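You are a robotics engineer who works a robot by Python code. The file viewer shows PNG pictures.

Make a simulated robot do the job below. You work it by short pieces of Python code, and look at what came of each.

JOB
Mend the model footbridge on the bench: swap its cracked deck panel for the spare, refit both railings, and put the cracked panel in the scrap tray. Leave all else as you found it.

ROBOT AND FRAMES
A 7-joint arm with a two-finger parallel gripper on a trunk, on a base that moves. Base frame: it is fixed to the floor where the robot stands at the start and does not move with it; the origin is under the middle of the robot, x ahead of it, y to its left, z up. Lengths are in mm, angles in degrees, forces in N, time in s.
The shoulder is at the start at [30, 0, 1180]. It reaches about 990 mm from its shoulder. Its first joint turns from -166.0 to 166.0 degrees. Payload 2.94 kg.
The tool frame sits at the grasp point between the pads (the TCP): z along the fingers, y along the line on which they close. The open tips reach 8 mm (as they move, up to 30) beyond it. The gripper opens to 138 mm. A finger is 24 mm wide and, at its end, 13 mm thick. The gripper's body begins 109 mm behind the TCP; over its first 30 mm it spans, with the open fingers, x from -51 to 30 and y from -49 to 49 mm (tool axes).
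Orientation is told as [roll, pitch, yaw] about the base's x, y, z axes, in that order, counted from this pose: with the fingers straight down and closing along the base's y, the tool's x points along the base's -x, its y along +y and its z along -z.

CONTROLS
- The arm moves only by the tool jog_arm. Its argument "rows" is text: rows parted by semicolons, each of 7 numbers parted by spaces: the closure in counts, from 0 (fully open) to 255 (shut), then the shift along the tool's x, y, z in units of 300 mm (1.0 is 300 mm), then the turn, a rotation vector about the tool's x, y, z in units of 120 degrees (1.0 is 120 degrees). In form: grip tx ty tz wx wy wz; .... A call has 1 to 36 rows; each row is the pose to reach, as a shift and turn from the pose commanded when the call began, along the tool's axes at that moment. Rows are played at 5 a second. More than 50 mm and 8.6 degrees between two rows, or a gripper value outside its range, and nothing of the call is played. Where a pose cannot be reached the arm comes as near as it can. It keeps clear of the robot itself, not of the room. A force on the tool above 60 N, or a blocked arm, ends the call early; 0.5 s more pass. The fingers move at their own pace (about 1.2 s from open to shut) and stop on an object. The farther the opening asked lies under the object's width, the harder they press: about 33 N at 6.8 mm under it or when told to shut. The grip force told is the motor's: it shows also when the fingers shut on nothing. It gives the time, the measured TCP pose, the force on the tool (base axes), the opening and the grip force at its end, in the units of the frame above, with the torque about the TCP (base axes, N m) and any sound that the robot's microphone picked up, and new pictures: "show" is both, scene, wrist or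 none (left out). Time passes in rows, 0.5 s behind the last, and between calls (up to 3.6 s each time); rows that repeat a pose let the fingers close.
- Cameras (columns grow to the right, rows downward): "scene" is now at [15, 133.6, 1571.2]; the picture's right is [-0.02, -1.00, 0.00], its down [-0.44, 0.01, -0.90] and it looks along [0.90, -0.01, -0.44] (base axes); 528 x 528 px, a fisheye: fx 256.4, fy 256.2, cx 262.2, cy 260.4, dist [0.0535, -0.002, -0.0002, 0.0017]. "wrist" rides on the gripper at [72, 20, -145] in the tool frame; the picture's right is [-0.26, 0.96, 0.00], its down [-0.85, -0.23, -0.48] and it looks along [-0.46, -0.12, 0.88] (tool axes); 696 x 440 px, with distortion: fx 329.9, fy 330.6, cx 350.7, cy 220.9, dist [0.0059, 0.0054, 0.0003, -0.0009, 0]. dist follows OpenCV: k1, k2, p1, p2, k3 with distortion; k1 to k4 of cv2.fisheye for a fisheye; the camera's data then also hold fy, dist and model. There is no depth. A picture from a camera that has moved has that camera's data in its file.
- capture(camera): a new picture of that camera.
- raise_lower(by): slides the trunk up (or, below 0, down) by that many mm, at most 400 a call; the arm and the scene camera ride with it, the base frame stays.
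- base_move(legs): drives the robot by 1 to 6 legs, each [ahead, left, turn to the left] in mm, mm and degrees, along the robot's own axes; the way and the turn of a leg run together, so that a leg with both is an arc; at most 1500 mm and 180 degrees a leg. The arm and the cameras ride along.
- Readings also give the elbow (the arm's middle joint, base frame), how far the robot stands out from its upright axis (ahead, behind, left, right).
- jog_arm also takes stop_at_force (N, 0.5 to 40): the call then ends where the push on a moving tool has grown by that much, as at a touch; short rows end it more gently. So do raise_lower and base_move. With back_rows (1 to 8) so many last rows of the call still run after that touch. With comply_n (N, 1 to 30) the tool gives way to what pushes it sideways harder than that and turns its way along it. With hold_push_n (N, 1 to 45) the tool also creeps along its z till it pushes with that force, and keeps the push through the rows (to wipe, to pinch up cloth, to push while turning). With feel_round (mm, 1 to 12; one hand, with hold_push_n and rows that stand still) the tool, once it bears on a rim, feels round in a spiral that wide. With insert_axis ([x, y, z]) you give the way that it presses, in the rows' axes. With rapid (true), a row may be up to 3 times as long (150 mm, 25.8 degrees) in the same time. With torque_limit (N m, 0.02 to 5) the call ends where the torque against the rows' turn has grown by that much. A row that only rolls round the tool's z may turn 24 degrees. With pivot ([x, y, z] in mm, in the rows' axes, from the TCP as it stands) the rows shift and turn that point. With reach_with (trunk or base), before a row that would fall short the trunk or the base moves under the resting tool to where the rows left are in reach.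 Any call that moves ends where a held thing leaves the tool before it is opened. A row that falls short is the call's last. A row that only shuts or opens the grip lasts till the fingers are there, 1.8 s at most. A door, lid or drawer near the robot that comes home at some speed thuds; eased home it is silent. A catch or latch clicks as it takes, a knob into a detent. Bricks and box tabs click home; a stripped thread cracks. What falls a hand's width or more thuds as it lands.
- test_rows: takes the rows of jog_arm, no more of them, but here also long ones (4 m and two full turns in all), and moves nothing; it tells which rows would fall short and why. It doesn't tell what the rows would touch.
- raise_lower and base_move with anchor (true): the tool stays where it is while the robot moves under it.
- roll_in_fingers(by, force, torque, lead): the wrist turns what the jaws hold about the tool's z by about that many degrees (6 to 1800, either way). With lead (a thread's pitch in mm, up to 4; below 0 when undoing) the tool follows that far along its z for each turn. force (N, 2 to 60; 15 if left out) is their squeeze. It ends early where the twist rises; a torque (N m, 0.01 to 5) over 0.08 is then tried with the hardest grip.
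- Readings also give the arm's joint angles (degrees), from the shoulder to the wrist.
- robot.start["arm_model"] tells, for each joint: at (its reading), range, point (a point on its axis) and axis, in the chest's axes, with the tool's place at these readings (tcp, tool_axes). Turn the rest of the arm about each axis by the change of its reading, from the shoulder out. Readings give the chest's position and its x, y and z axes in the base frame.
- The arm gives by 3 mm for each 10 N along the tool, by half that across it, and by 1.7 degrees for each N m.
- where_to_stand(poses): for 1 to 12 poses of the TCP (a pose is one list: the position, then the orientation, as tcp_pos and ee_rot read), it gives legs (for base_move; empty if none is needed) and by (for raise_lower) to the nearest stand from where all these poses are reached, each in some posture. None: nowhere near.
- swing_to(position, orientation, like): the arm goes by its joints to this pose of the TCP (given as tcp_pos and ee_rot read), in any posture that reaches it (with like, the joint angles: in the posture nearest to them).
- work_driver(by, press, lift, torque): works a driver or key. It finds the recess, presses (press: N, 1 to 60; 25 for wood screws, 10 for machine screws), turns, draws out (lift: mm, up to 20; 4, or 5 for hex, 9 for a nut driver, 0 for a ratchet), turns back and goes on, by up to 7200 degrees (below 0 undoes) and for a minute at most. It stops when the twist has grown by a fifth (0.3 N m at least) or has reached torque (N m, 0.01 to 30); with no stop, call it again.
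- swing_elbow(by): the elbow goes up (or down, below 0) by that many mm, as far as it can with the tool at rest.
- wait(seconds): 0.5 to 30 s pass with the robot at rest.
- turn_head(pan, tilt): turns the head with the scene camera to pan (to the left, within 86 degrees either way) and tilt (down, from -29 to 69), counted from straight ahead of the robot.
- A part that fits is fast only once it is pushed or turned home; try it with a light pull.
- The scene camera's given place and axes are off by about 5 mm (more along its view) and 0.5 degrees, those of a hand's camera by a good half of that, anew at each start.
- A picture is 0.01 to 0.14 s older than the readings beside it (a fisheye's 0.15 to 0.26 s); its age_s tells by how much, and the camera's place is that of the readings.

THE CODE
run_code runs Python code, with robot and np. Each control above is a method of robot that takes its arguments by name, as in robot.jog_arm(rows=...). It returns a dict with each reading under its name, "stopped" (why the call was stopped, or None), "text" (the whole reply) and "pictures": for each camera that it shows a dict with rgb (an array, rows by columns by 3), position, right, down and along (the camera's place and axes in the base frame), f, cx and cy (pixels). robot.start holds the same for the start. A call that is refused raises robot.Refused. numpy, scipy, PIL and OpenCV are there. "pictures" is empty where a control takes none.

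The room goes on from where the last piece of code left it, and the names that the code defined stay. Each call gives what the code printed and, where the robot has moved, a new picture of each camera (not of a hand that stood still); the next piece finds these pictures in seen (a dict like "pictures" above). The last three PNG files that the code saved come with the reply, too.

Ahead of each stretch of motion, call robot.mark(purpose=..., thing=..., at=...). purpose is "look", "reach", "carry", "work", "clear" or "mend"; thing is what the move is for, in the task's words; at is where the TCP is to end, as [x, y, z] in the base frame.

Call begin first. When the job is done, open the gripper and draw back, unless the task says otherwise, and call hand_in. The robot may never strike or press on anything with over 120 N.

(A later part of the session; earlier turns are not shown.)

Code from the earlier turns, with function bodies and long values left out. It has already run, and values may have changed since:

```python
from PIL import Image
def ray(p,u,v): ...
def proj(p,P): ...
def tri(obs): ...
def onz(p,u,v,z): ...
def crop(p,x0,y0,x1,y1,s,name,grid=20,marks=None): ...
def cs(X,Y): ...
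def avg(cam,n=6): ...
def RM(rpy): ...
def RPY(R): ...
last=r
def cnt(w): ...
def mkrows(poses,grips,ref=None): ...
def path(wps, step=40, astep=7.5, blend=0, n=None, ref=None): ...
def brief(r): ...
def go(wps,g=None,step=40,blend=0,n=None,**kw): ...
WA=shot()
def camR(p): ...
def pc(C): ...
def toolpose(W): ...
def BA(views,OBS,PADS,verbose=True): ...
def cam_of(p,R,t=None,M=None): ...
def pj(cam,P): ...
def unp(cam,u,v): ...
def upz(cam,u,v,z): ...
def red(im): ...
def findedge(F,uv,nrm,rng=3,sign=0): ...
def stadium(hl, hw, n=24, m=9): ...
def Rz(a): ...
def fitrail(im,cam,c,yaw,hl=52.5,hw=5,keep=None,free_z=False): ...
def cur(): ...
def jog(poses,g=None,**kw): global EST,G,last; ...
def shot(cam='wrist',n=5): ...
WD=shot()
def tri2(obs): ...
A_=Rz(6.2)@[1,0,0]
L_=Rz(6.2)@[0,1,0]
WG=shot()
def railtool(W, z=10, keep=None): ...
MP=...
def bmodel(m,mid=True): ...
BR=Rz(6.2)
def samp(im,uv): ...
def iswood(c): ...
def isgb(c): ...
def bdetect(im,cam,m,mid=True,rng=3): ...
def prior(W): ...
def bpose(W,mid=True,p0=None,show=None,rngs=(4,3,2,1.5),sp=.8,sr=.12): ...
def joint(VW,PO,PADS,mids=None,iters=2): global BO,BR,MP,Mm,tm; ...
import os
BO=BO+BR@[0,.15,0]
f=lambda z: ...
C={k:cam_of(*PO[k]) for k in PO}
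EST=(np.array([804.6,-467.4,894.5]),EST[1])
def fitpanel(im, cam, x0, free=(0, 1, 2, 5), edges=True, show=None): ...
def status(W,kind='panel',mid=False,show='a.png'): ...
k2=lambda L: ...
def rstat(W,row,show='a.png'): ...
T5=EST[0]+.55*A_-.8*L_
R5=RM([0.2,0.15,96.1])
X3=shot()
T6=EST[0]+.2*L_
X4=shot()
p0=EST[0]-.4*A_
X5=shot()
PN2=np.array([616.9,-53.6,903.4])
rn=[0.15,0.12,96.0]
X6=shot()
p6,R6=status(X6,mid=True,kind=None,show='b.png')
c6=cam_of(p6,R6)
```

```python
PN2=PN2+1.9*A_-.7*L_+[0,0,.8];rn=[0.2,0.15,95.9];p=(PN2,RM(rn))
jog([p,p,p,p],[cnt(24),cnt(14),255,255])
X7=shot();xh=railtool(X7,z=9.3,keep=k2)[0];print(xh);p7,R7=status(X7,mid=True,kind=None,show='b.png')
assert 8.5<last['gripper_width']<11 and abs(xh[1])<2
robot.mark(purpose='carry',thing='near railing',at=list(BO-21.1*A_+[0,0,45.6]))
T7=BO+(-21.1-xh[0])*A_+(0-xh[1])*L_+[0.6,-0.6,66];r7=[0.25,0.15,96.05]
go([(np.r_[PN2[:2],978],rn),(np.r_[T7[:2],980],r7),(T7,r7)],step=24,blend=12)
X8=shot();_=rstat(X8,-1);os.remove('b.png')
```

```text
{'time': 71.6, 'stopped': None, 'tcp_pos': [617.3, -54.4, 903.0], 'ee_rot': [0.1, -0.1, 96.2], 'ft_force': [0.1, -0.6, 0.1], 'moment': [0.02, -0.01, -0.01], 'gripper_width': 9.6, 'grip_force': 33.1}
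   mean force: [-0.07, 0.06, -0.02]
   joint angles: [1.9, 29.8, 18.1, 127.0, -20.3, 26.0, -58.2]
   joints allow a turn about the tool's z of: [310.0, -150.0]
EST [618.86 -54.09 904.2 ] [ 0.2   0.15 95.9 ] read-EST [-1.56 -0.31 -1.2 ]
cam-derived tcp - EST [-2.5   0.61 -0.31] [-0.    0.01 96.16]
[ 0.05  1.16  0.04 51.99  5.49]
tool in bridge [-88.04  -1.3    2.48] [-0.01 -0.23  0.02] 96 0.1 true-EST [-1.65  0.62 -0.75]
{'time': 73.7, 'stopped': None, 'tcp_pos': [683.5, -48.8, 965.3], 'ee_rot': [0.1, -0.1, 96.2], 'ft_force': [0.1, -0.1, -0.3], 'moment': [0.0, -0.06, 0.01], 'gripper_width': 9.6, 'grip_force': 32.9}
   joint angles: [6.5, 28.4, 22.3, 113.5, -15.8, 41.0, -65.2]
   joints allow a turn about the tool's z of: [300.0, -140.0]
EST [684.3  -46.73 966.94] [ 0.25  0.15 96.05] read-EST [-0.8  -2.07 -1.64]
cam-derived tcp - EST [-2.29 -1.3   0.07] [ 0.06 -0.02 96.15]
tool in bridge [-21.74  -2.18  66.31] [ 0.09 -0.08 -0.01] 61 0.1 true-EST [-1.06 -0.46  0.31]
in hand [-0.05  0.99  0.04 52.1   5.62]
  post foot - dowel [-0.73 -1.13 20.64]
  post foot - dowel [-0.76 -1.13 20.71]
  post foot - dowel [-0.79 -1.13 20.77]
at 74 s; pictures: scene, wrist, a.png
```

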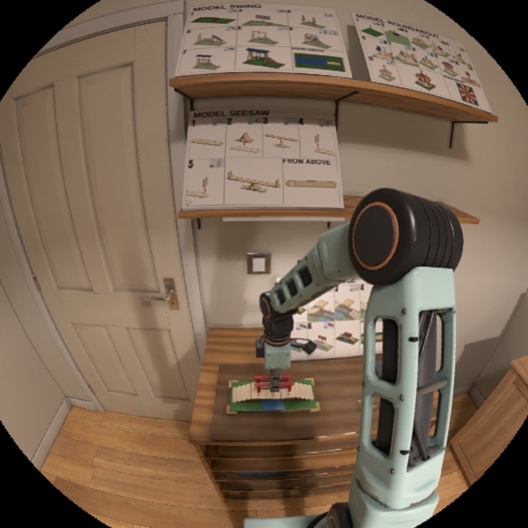

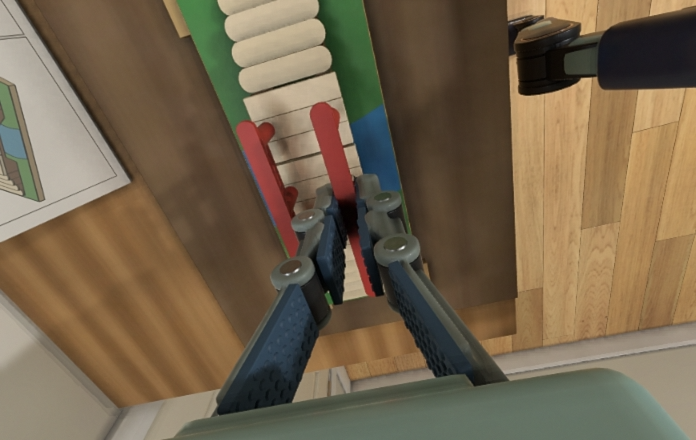

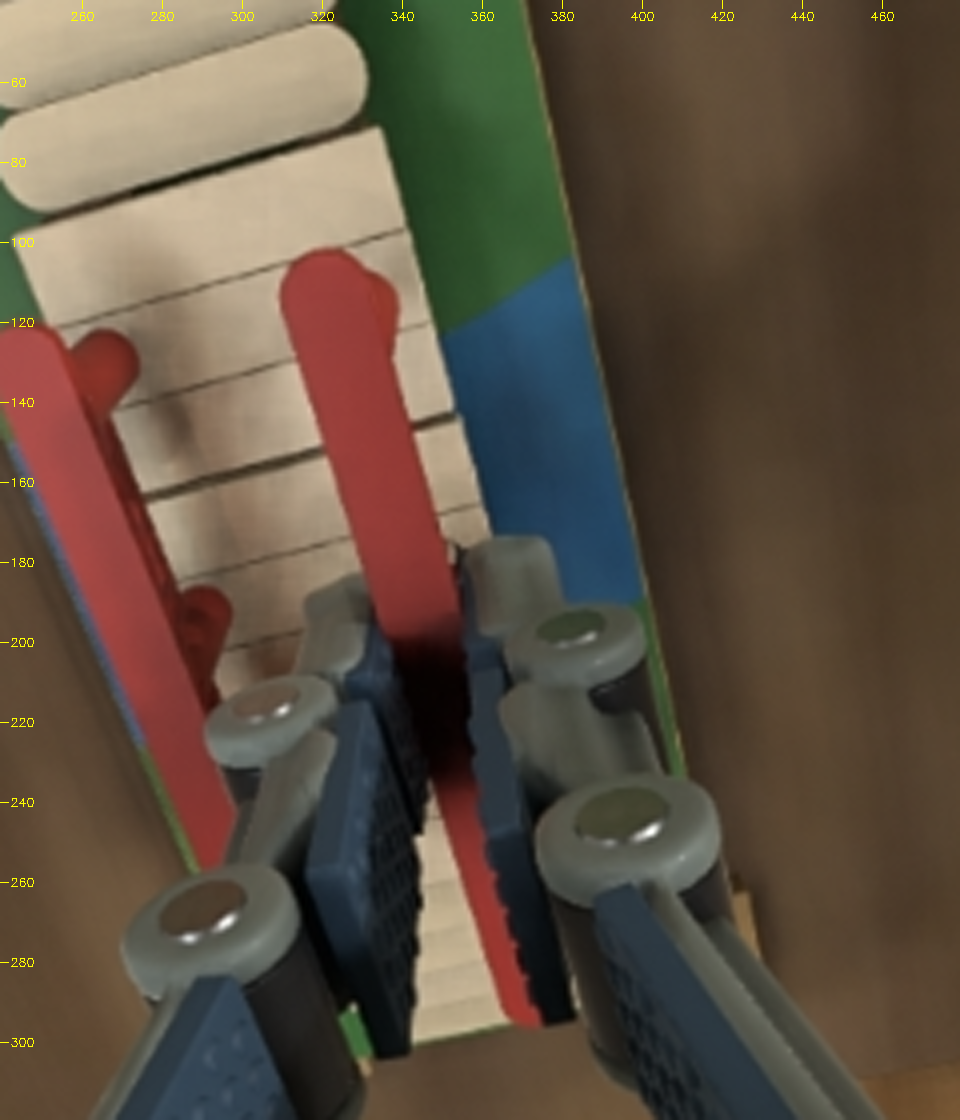

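```python
MP['l1']=.5;MP['a1']=-.27
T8=EST[0]+.55*A_+.8*L_;R8=RM(r7)
jog([(T8-[0,0,d],R8) for d in (1.5,3,4.5,6,7.5,9.5,12,14.5)],stop_at_force=4)
X9=shot();_=rstat(X9,-1)
```

```text
{'time': 75.7, 'stopped': None, 'tcp_pos': [682.8, -46.6, 952.8], 'ee_rot': [0.1, -0.1, 96.2], 'ft_force': [0.2, -0.6, -0.3], 'moment': [0.01, -0.02, 0.01], 'gripper_width': 9.6, 'grip_force': 33.2}
   joint angles: [5.7, 30.2, 21.5, 113.6, -16.8, 39.2, -64.3]
   joints allow a turn about the tool's z of: [300.0, -140.0]
EST [684.76 -45.88 952.44] [ 0.25  0.15 96.05] read-EST [-1.96 -0.72  0.36]
cam-derived tcp - EST [-1.84 -0.32  0.8 ] [-0.02 -0.02 96.22]
tool in bridge [-21.02  -0.78  52.12] [ 0.13  0.09 -0.02] 60 0.08 true-EST [-0.95  0.15  0.62]
in hand [-0.06  0.95  0.06 52.02  5.64]
  post foot - dowel [-0.02  0.1   6.59]
  post foot - dowel [-0.06  0.1   6.51]
  post foot - dowel [-0.1   0.1   6.44]
at 76 s; pictures: scene, wrist, a.png
```

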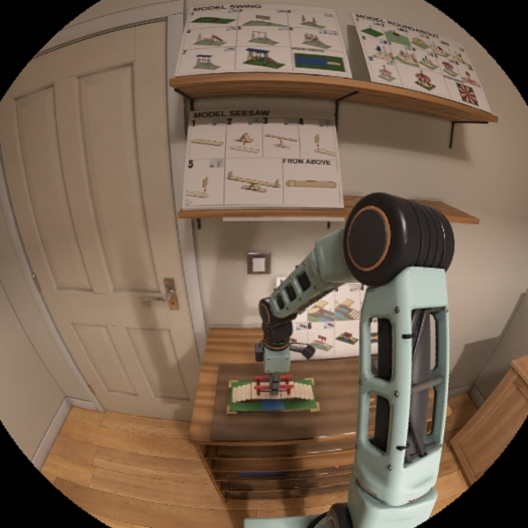

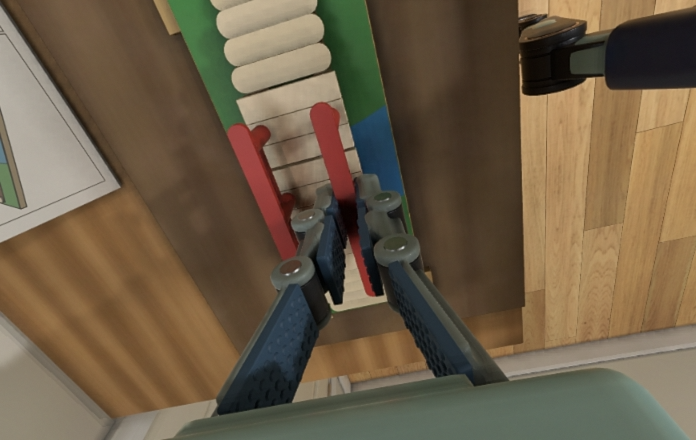

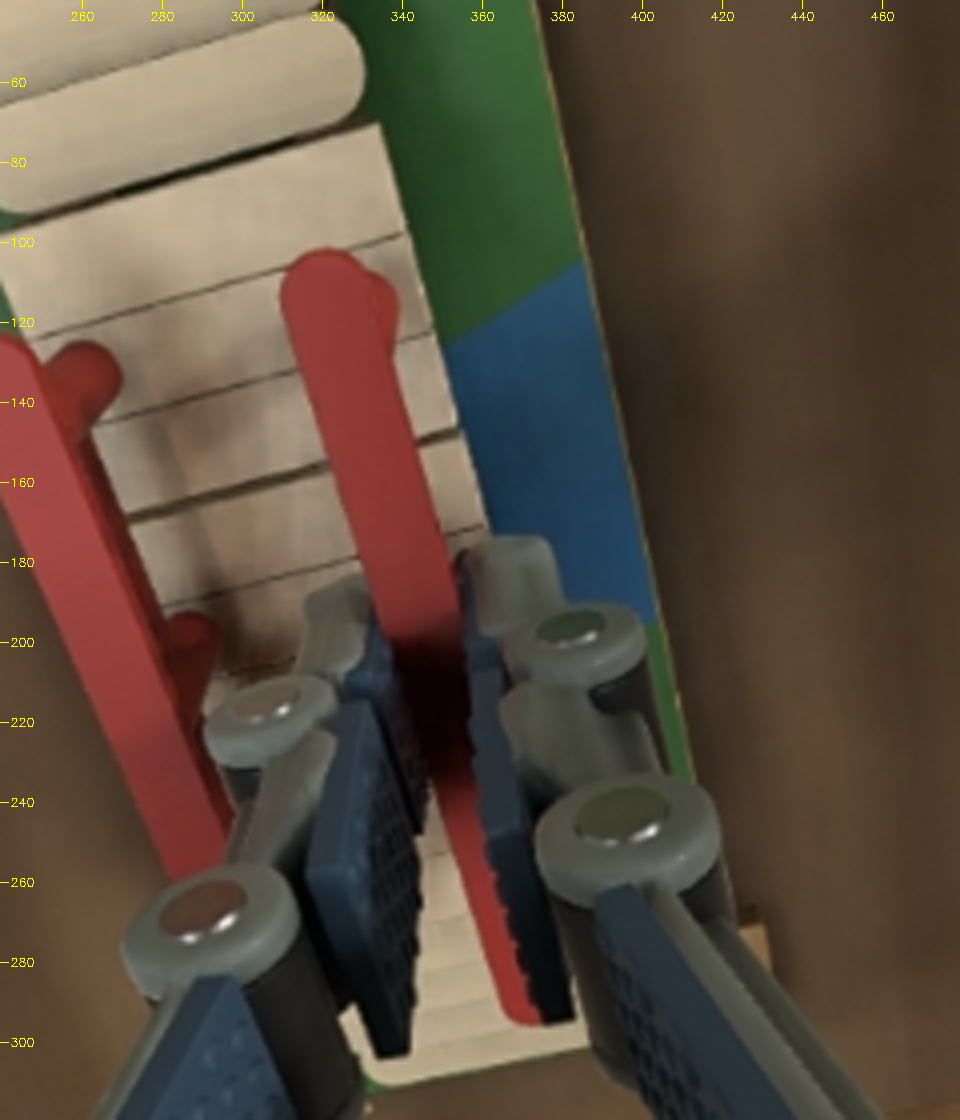

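```python
robot.mark(purpose='work',thing='near railing',at=list(BO-21.1*A_+[0,0,45]))
T9=EST[0]-.3*A_
jog([(T9-[0,0,d],R8) for d in (2,4,5.7,7.2,8.6,9.8,10.8,10.8,10.8)],stop_at_force=16)
Y1=shot();_=rstat(Y1,-1)
print('original');_=rstat(WD,-1,'b.png');os.remove('b.png')
```

```text
{'time': 77.6, 'stopped': None, 'tcp_pos': [684.0, -46.5, 945.5], 'ee_rot': [-0.1, -0.1, 96.0], 'ft_force': [-1.6, 0.3, 10.1], 'moment': [0.03, 0.0, 0.02], 'gripper_width': 9.6, 'grip_force': 32.7}
   mean force: [-0.97, -0.98, 10.03]
   joint angles: [5.3, 31.0, 21.1, 113.8, -17.3, 38.1, -63.8]
   joints allow a turn about the tool's z of: [300.0, -150.0]
EST [684.46 -45.91 941.64] [ 0.25  0.15 96.05] read-EST [-0.46 -0.59  3.86]
cam-derived tcp - EST [-1.97 -0.    3.9 ] [-0.09 -0.09 96.22]
tool in bridge [-21.24  -0.84  44.93] [-0.04 -0.08  0.01] 60 0.08 true-EST [-0.87  0.1   4.24]
in hand [-0.1   0.93  0.09 52.    5.67]
  post foot - dowel [-0.11  0.15 -0.73]
  post foot - dowel [-0.19  0.15 -0.67]
  post foot - dowel [-0.28  0.15 -0.6 ]
original
tool in bridge [-21.4   -0.85  45.37] [ 0.19  0.01 -0.31] 58 0.08 true-EST [-1.03  0.07  4.68]
in hand [-0.01  0.88  0.02 52.17  5.49]
  post foot - dowel [-0.66  0.03 -0.22]
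  post foot - dowel [-0.44  0.03 -0.23]
  post foot - dowel [-0.22  0.03 -0.23]
at 78 s; pictures: scene, wrist, a.png
```

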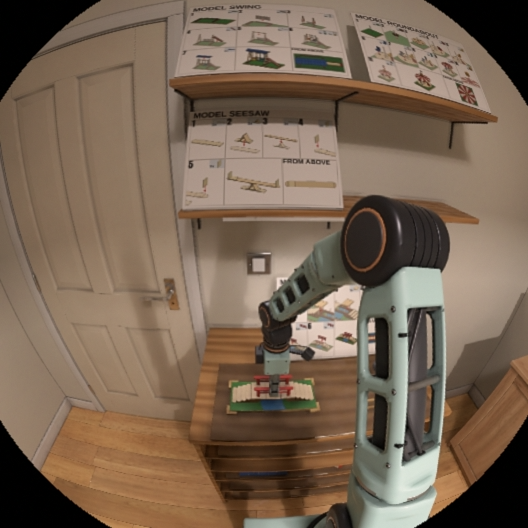

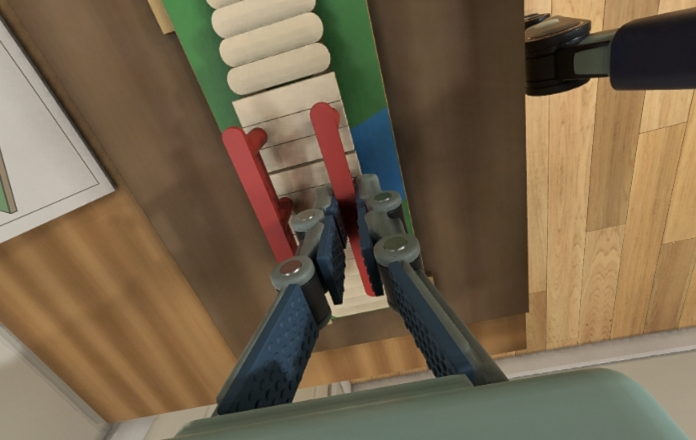

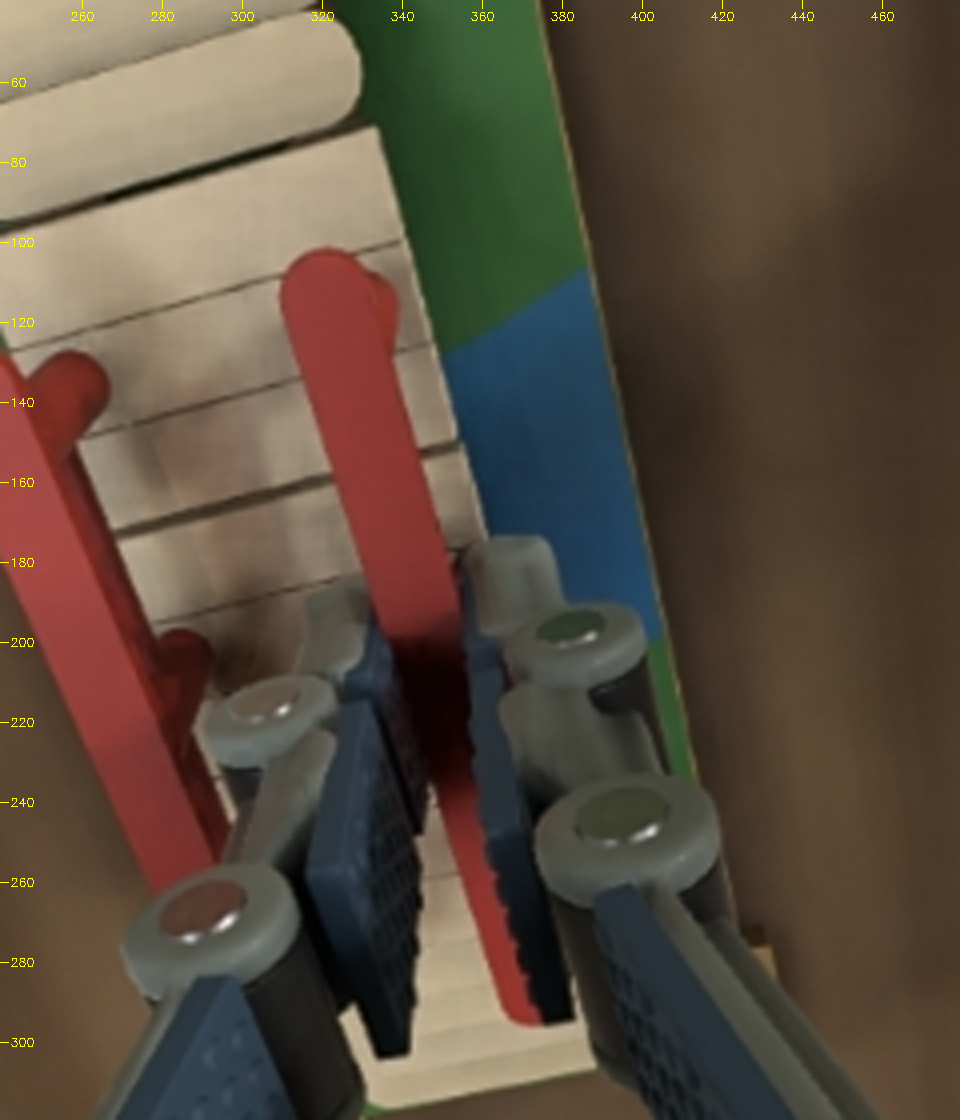

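```python
p0=EST[0].copy()
robot.mark(purpose='clear',thing='near railing',at=[655,-135,1025])
a=[(p0+[0,0,d],R8) for d in (2.5,3.5,4,11,27,47)]
b=path([([p0[0]-5,p0[1]-12,1012],[0,0,88]),([655,-135,1025],[0,0,45])],step=38,blend=12,ref=a[-1])
jog(a+b,[cnt(12),cnt(20)]+[cnt(28)]*4+list(np.linspace(cnt(40),0,len(b)-2))+[0,0])
Y2=shot();S2=avg('scene')
(p,R),n,e=bpose(Y2);c=cam_of(p,R);print(p,prior(Y2)[0],n,e)
for row in(-1,1):
    for W,cc in((WA,C['WA']),(Y2,c)):
        x=fitrail(W['rgb'],cc,BO+row*21.1*A_+[0,0,36.3],6.2,51.8,5.2,keep=lambda L:(L[:,0]>0)|(np.abs(L[:,1])>54))[0];print(row,BR.T@(np.r_[x[:2],BO[2]]-BO),x[2:])
crop(Y2,270,100,560,340,4,'a.png')
crop(S2,210,330,440,440,5,'b.png')
```

```text
{'time': 81.1, 'stopped': None, 'tcp_pos': [652.4, -136.3, 1023.4], 'ee_rot': [0.1, -0.4, 45.1], 'ft_force': [0.0, 0.3, 0.3], 'moment': [0.03, 0.01, -0.01], 'gripper_width': 138.0, 'grip_force': 0.0}
   joint angles: [10.8, 14.6, 12.9, 120.9, -4.3, 44.6, -34.7]
   joints allow a turn about the tool's z of: [220.0, -190.0]
EST [ 655. -135. 1025.] [ 0.  0. 45.] read-EST [-2.6 -1.3 -1.6]
cam-derived tcp - EST [-3.55 -1.59 -0.7 ] [-0.09 -0.37 45.04]
[ 652.73 -136.29 1024.72] [ 651.92 -136.45 1023.85] 100 0.07807349552979176
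-1 [-21.98  -0.49  -0.01] [ 6.19 51.33  6.22]
-1 [-22.14  -0.87  -0.01] [ 6.16 51.2   6.33]
1 [20.91 -0.05  0.01] [ 6.14 51.69  5.47]
1 [21.62 -0.48  0.01] [ 6.14 51.67  5.43]
at 81 s; pictures: scene, wrist, a.png, b.png
```

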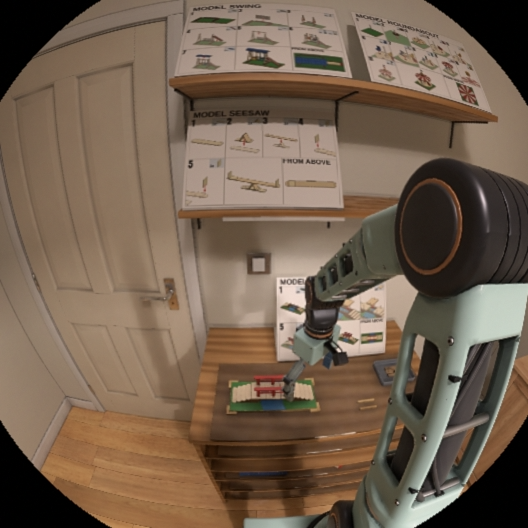

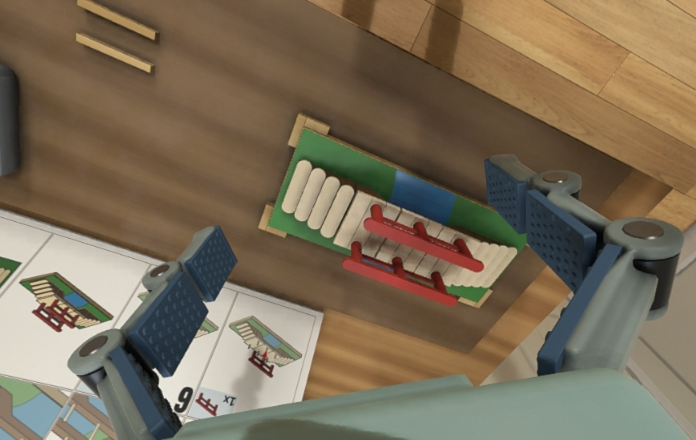

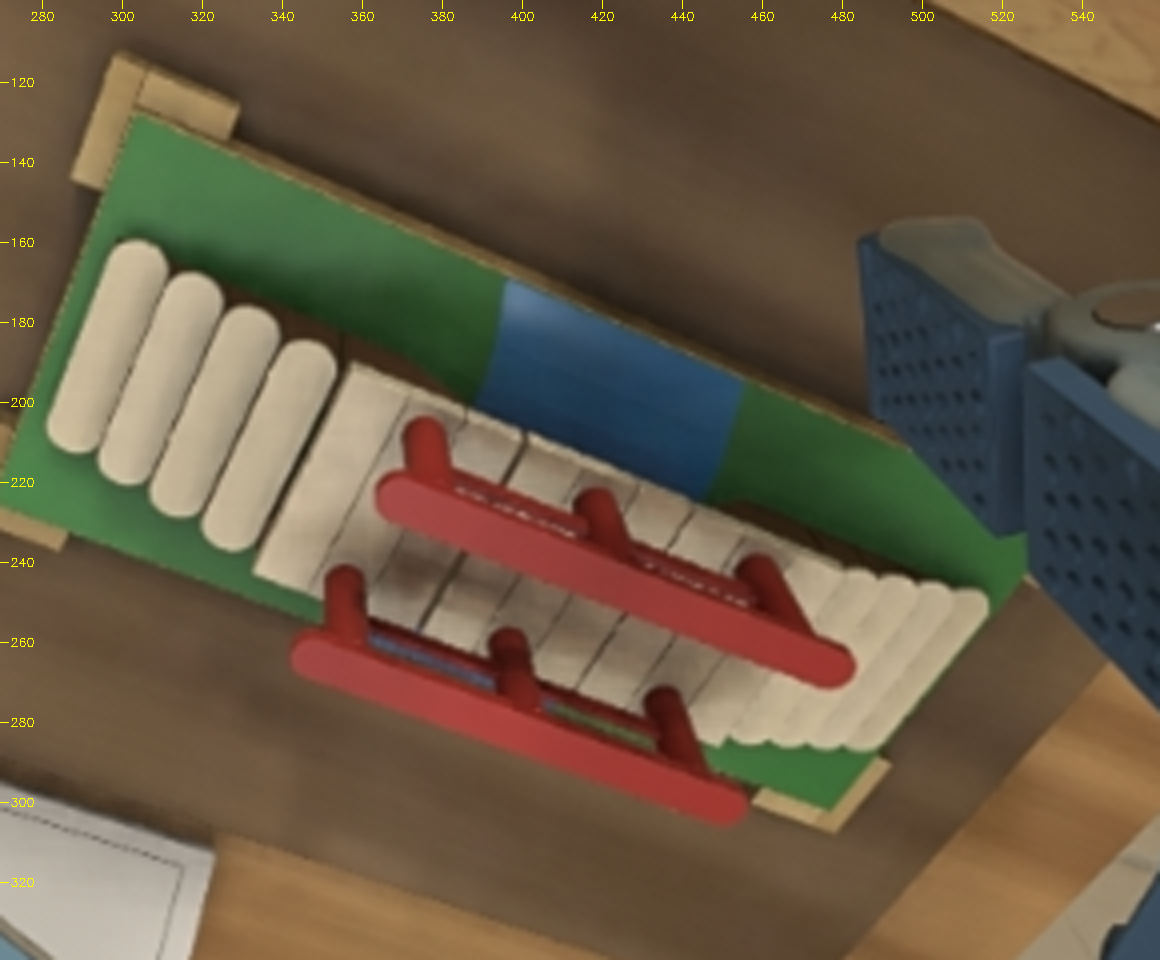

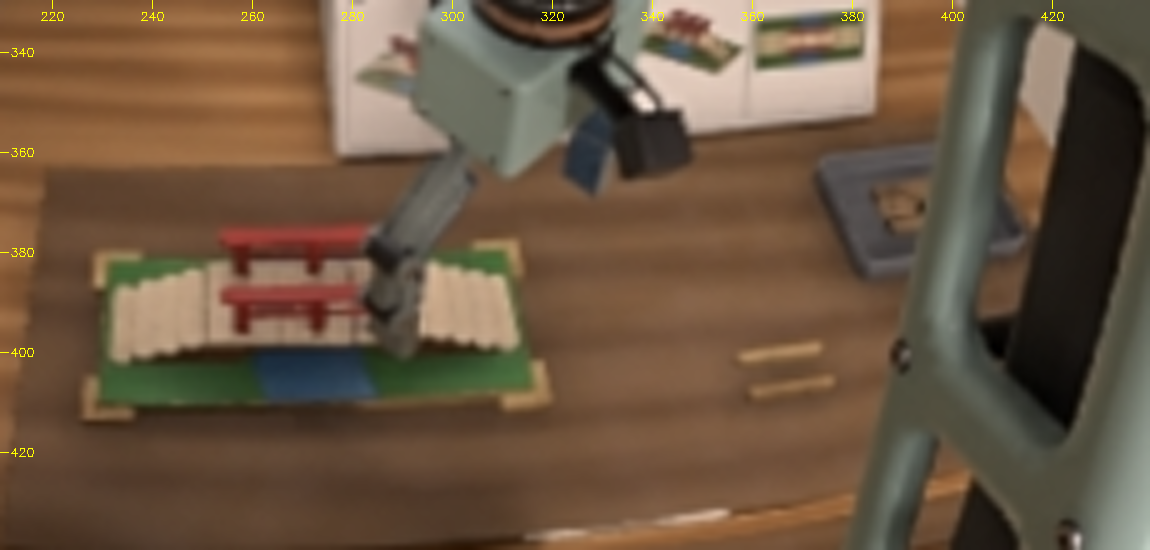

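Request:
hand_in()

```text
Handed in.
```

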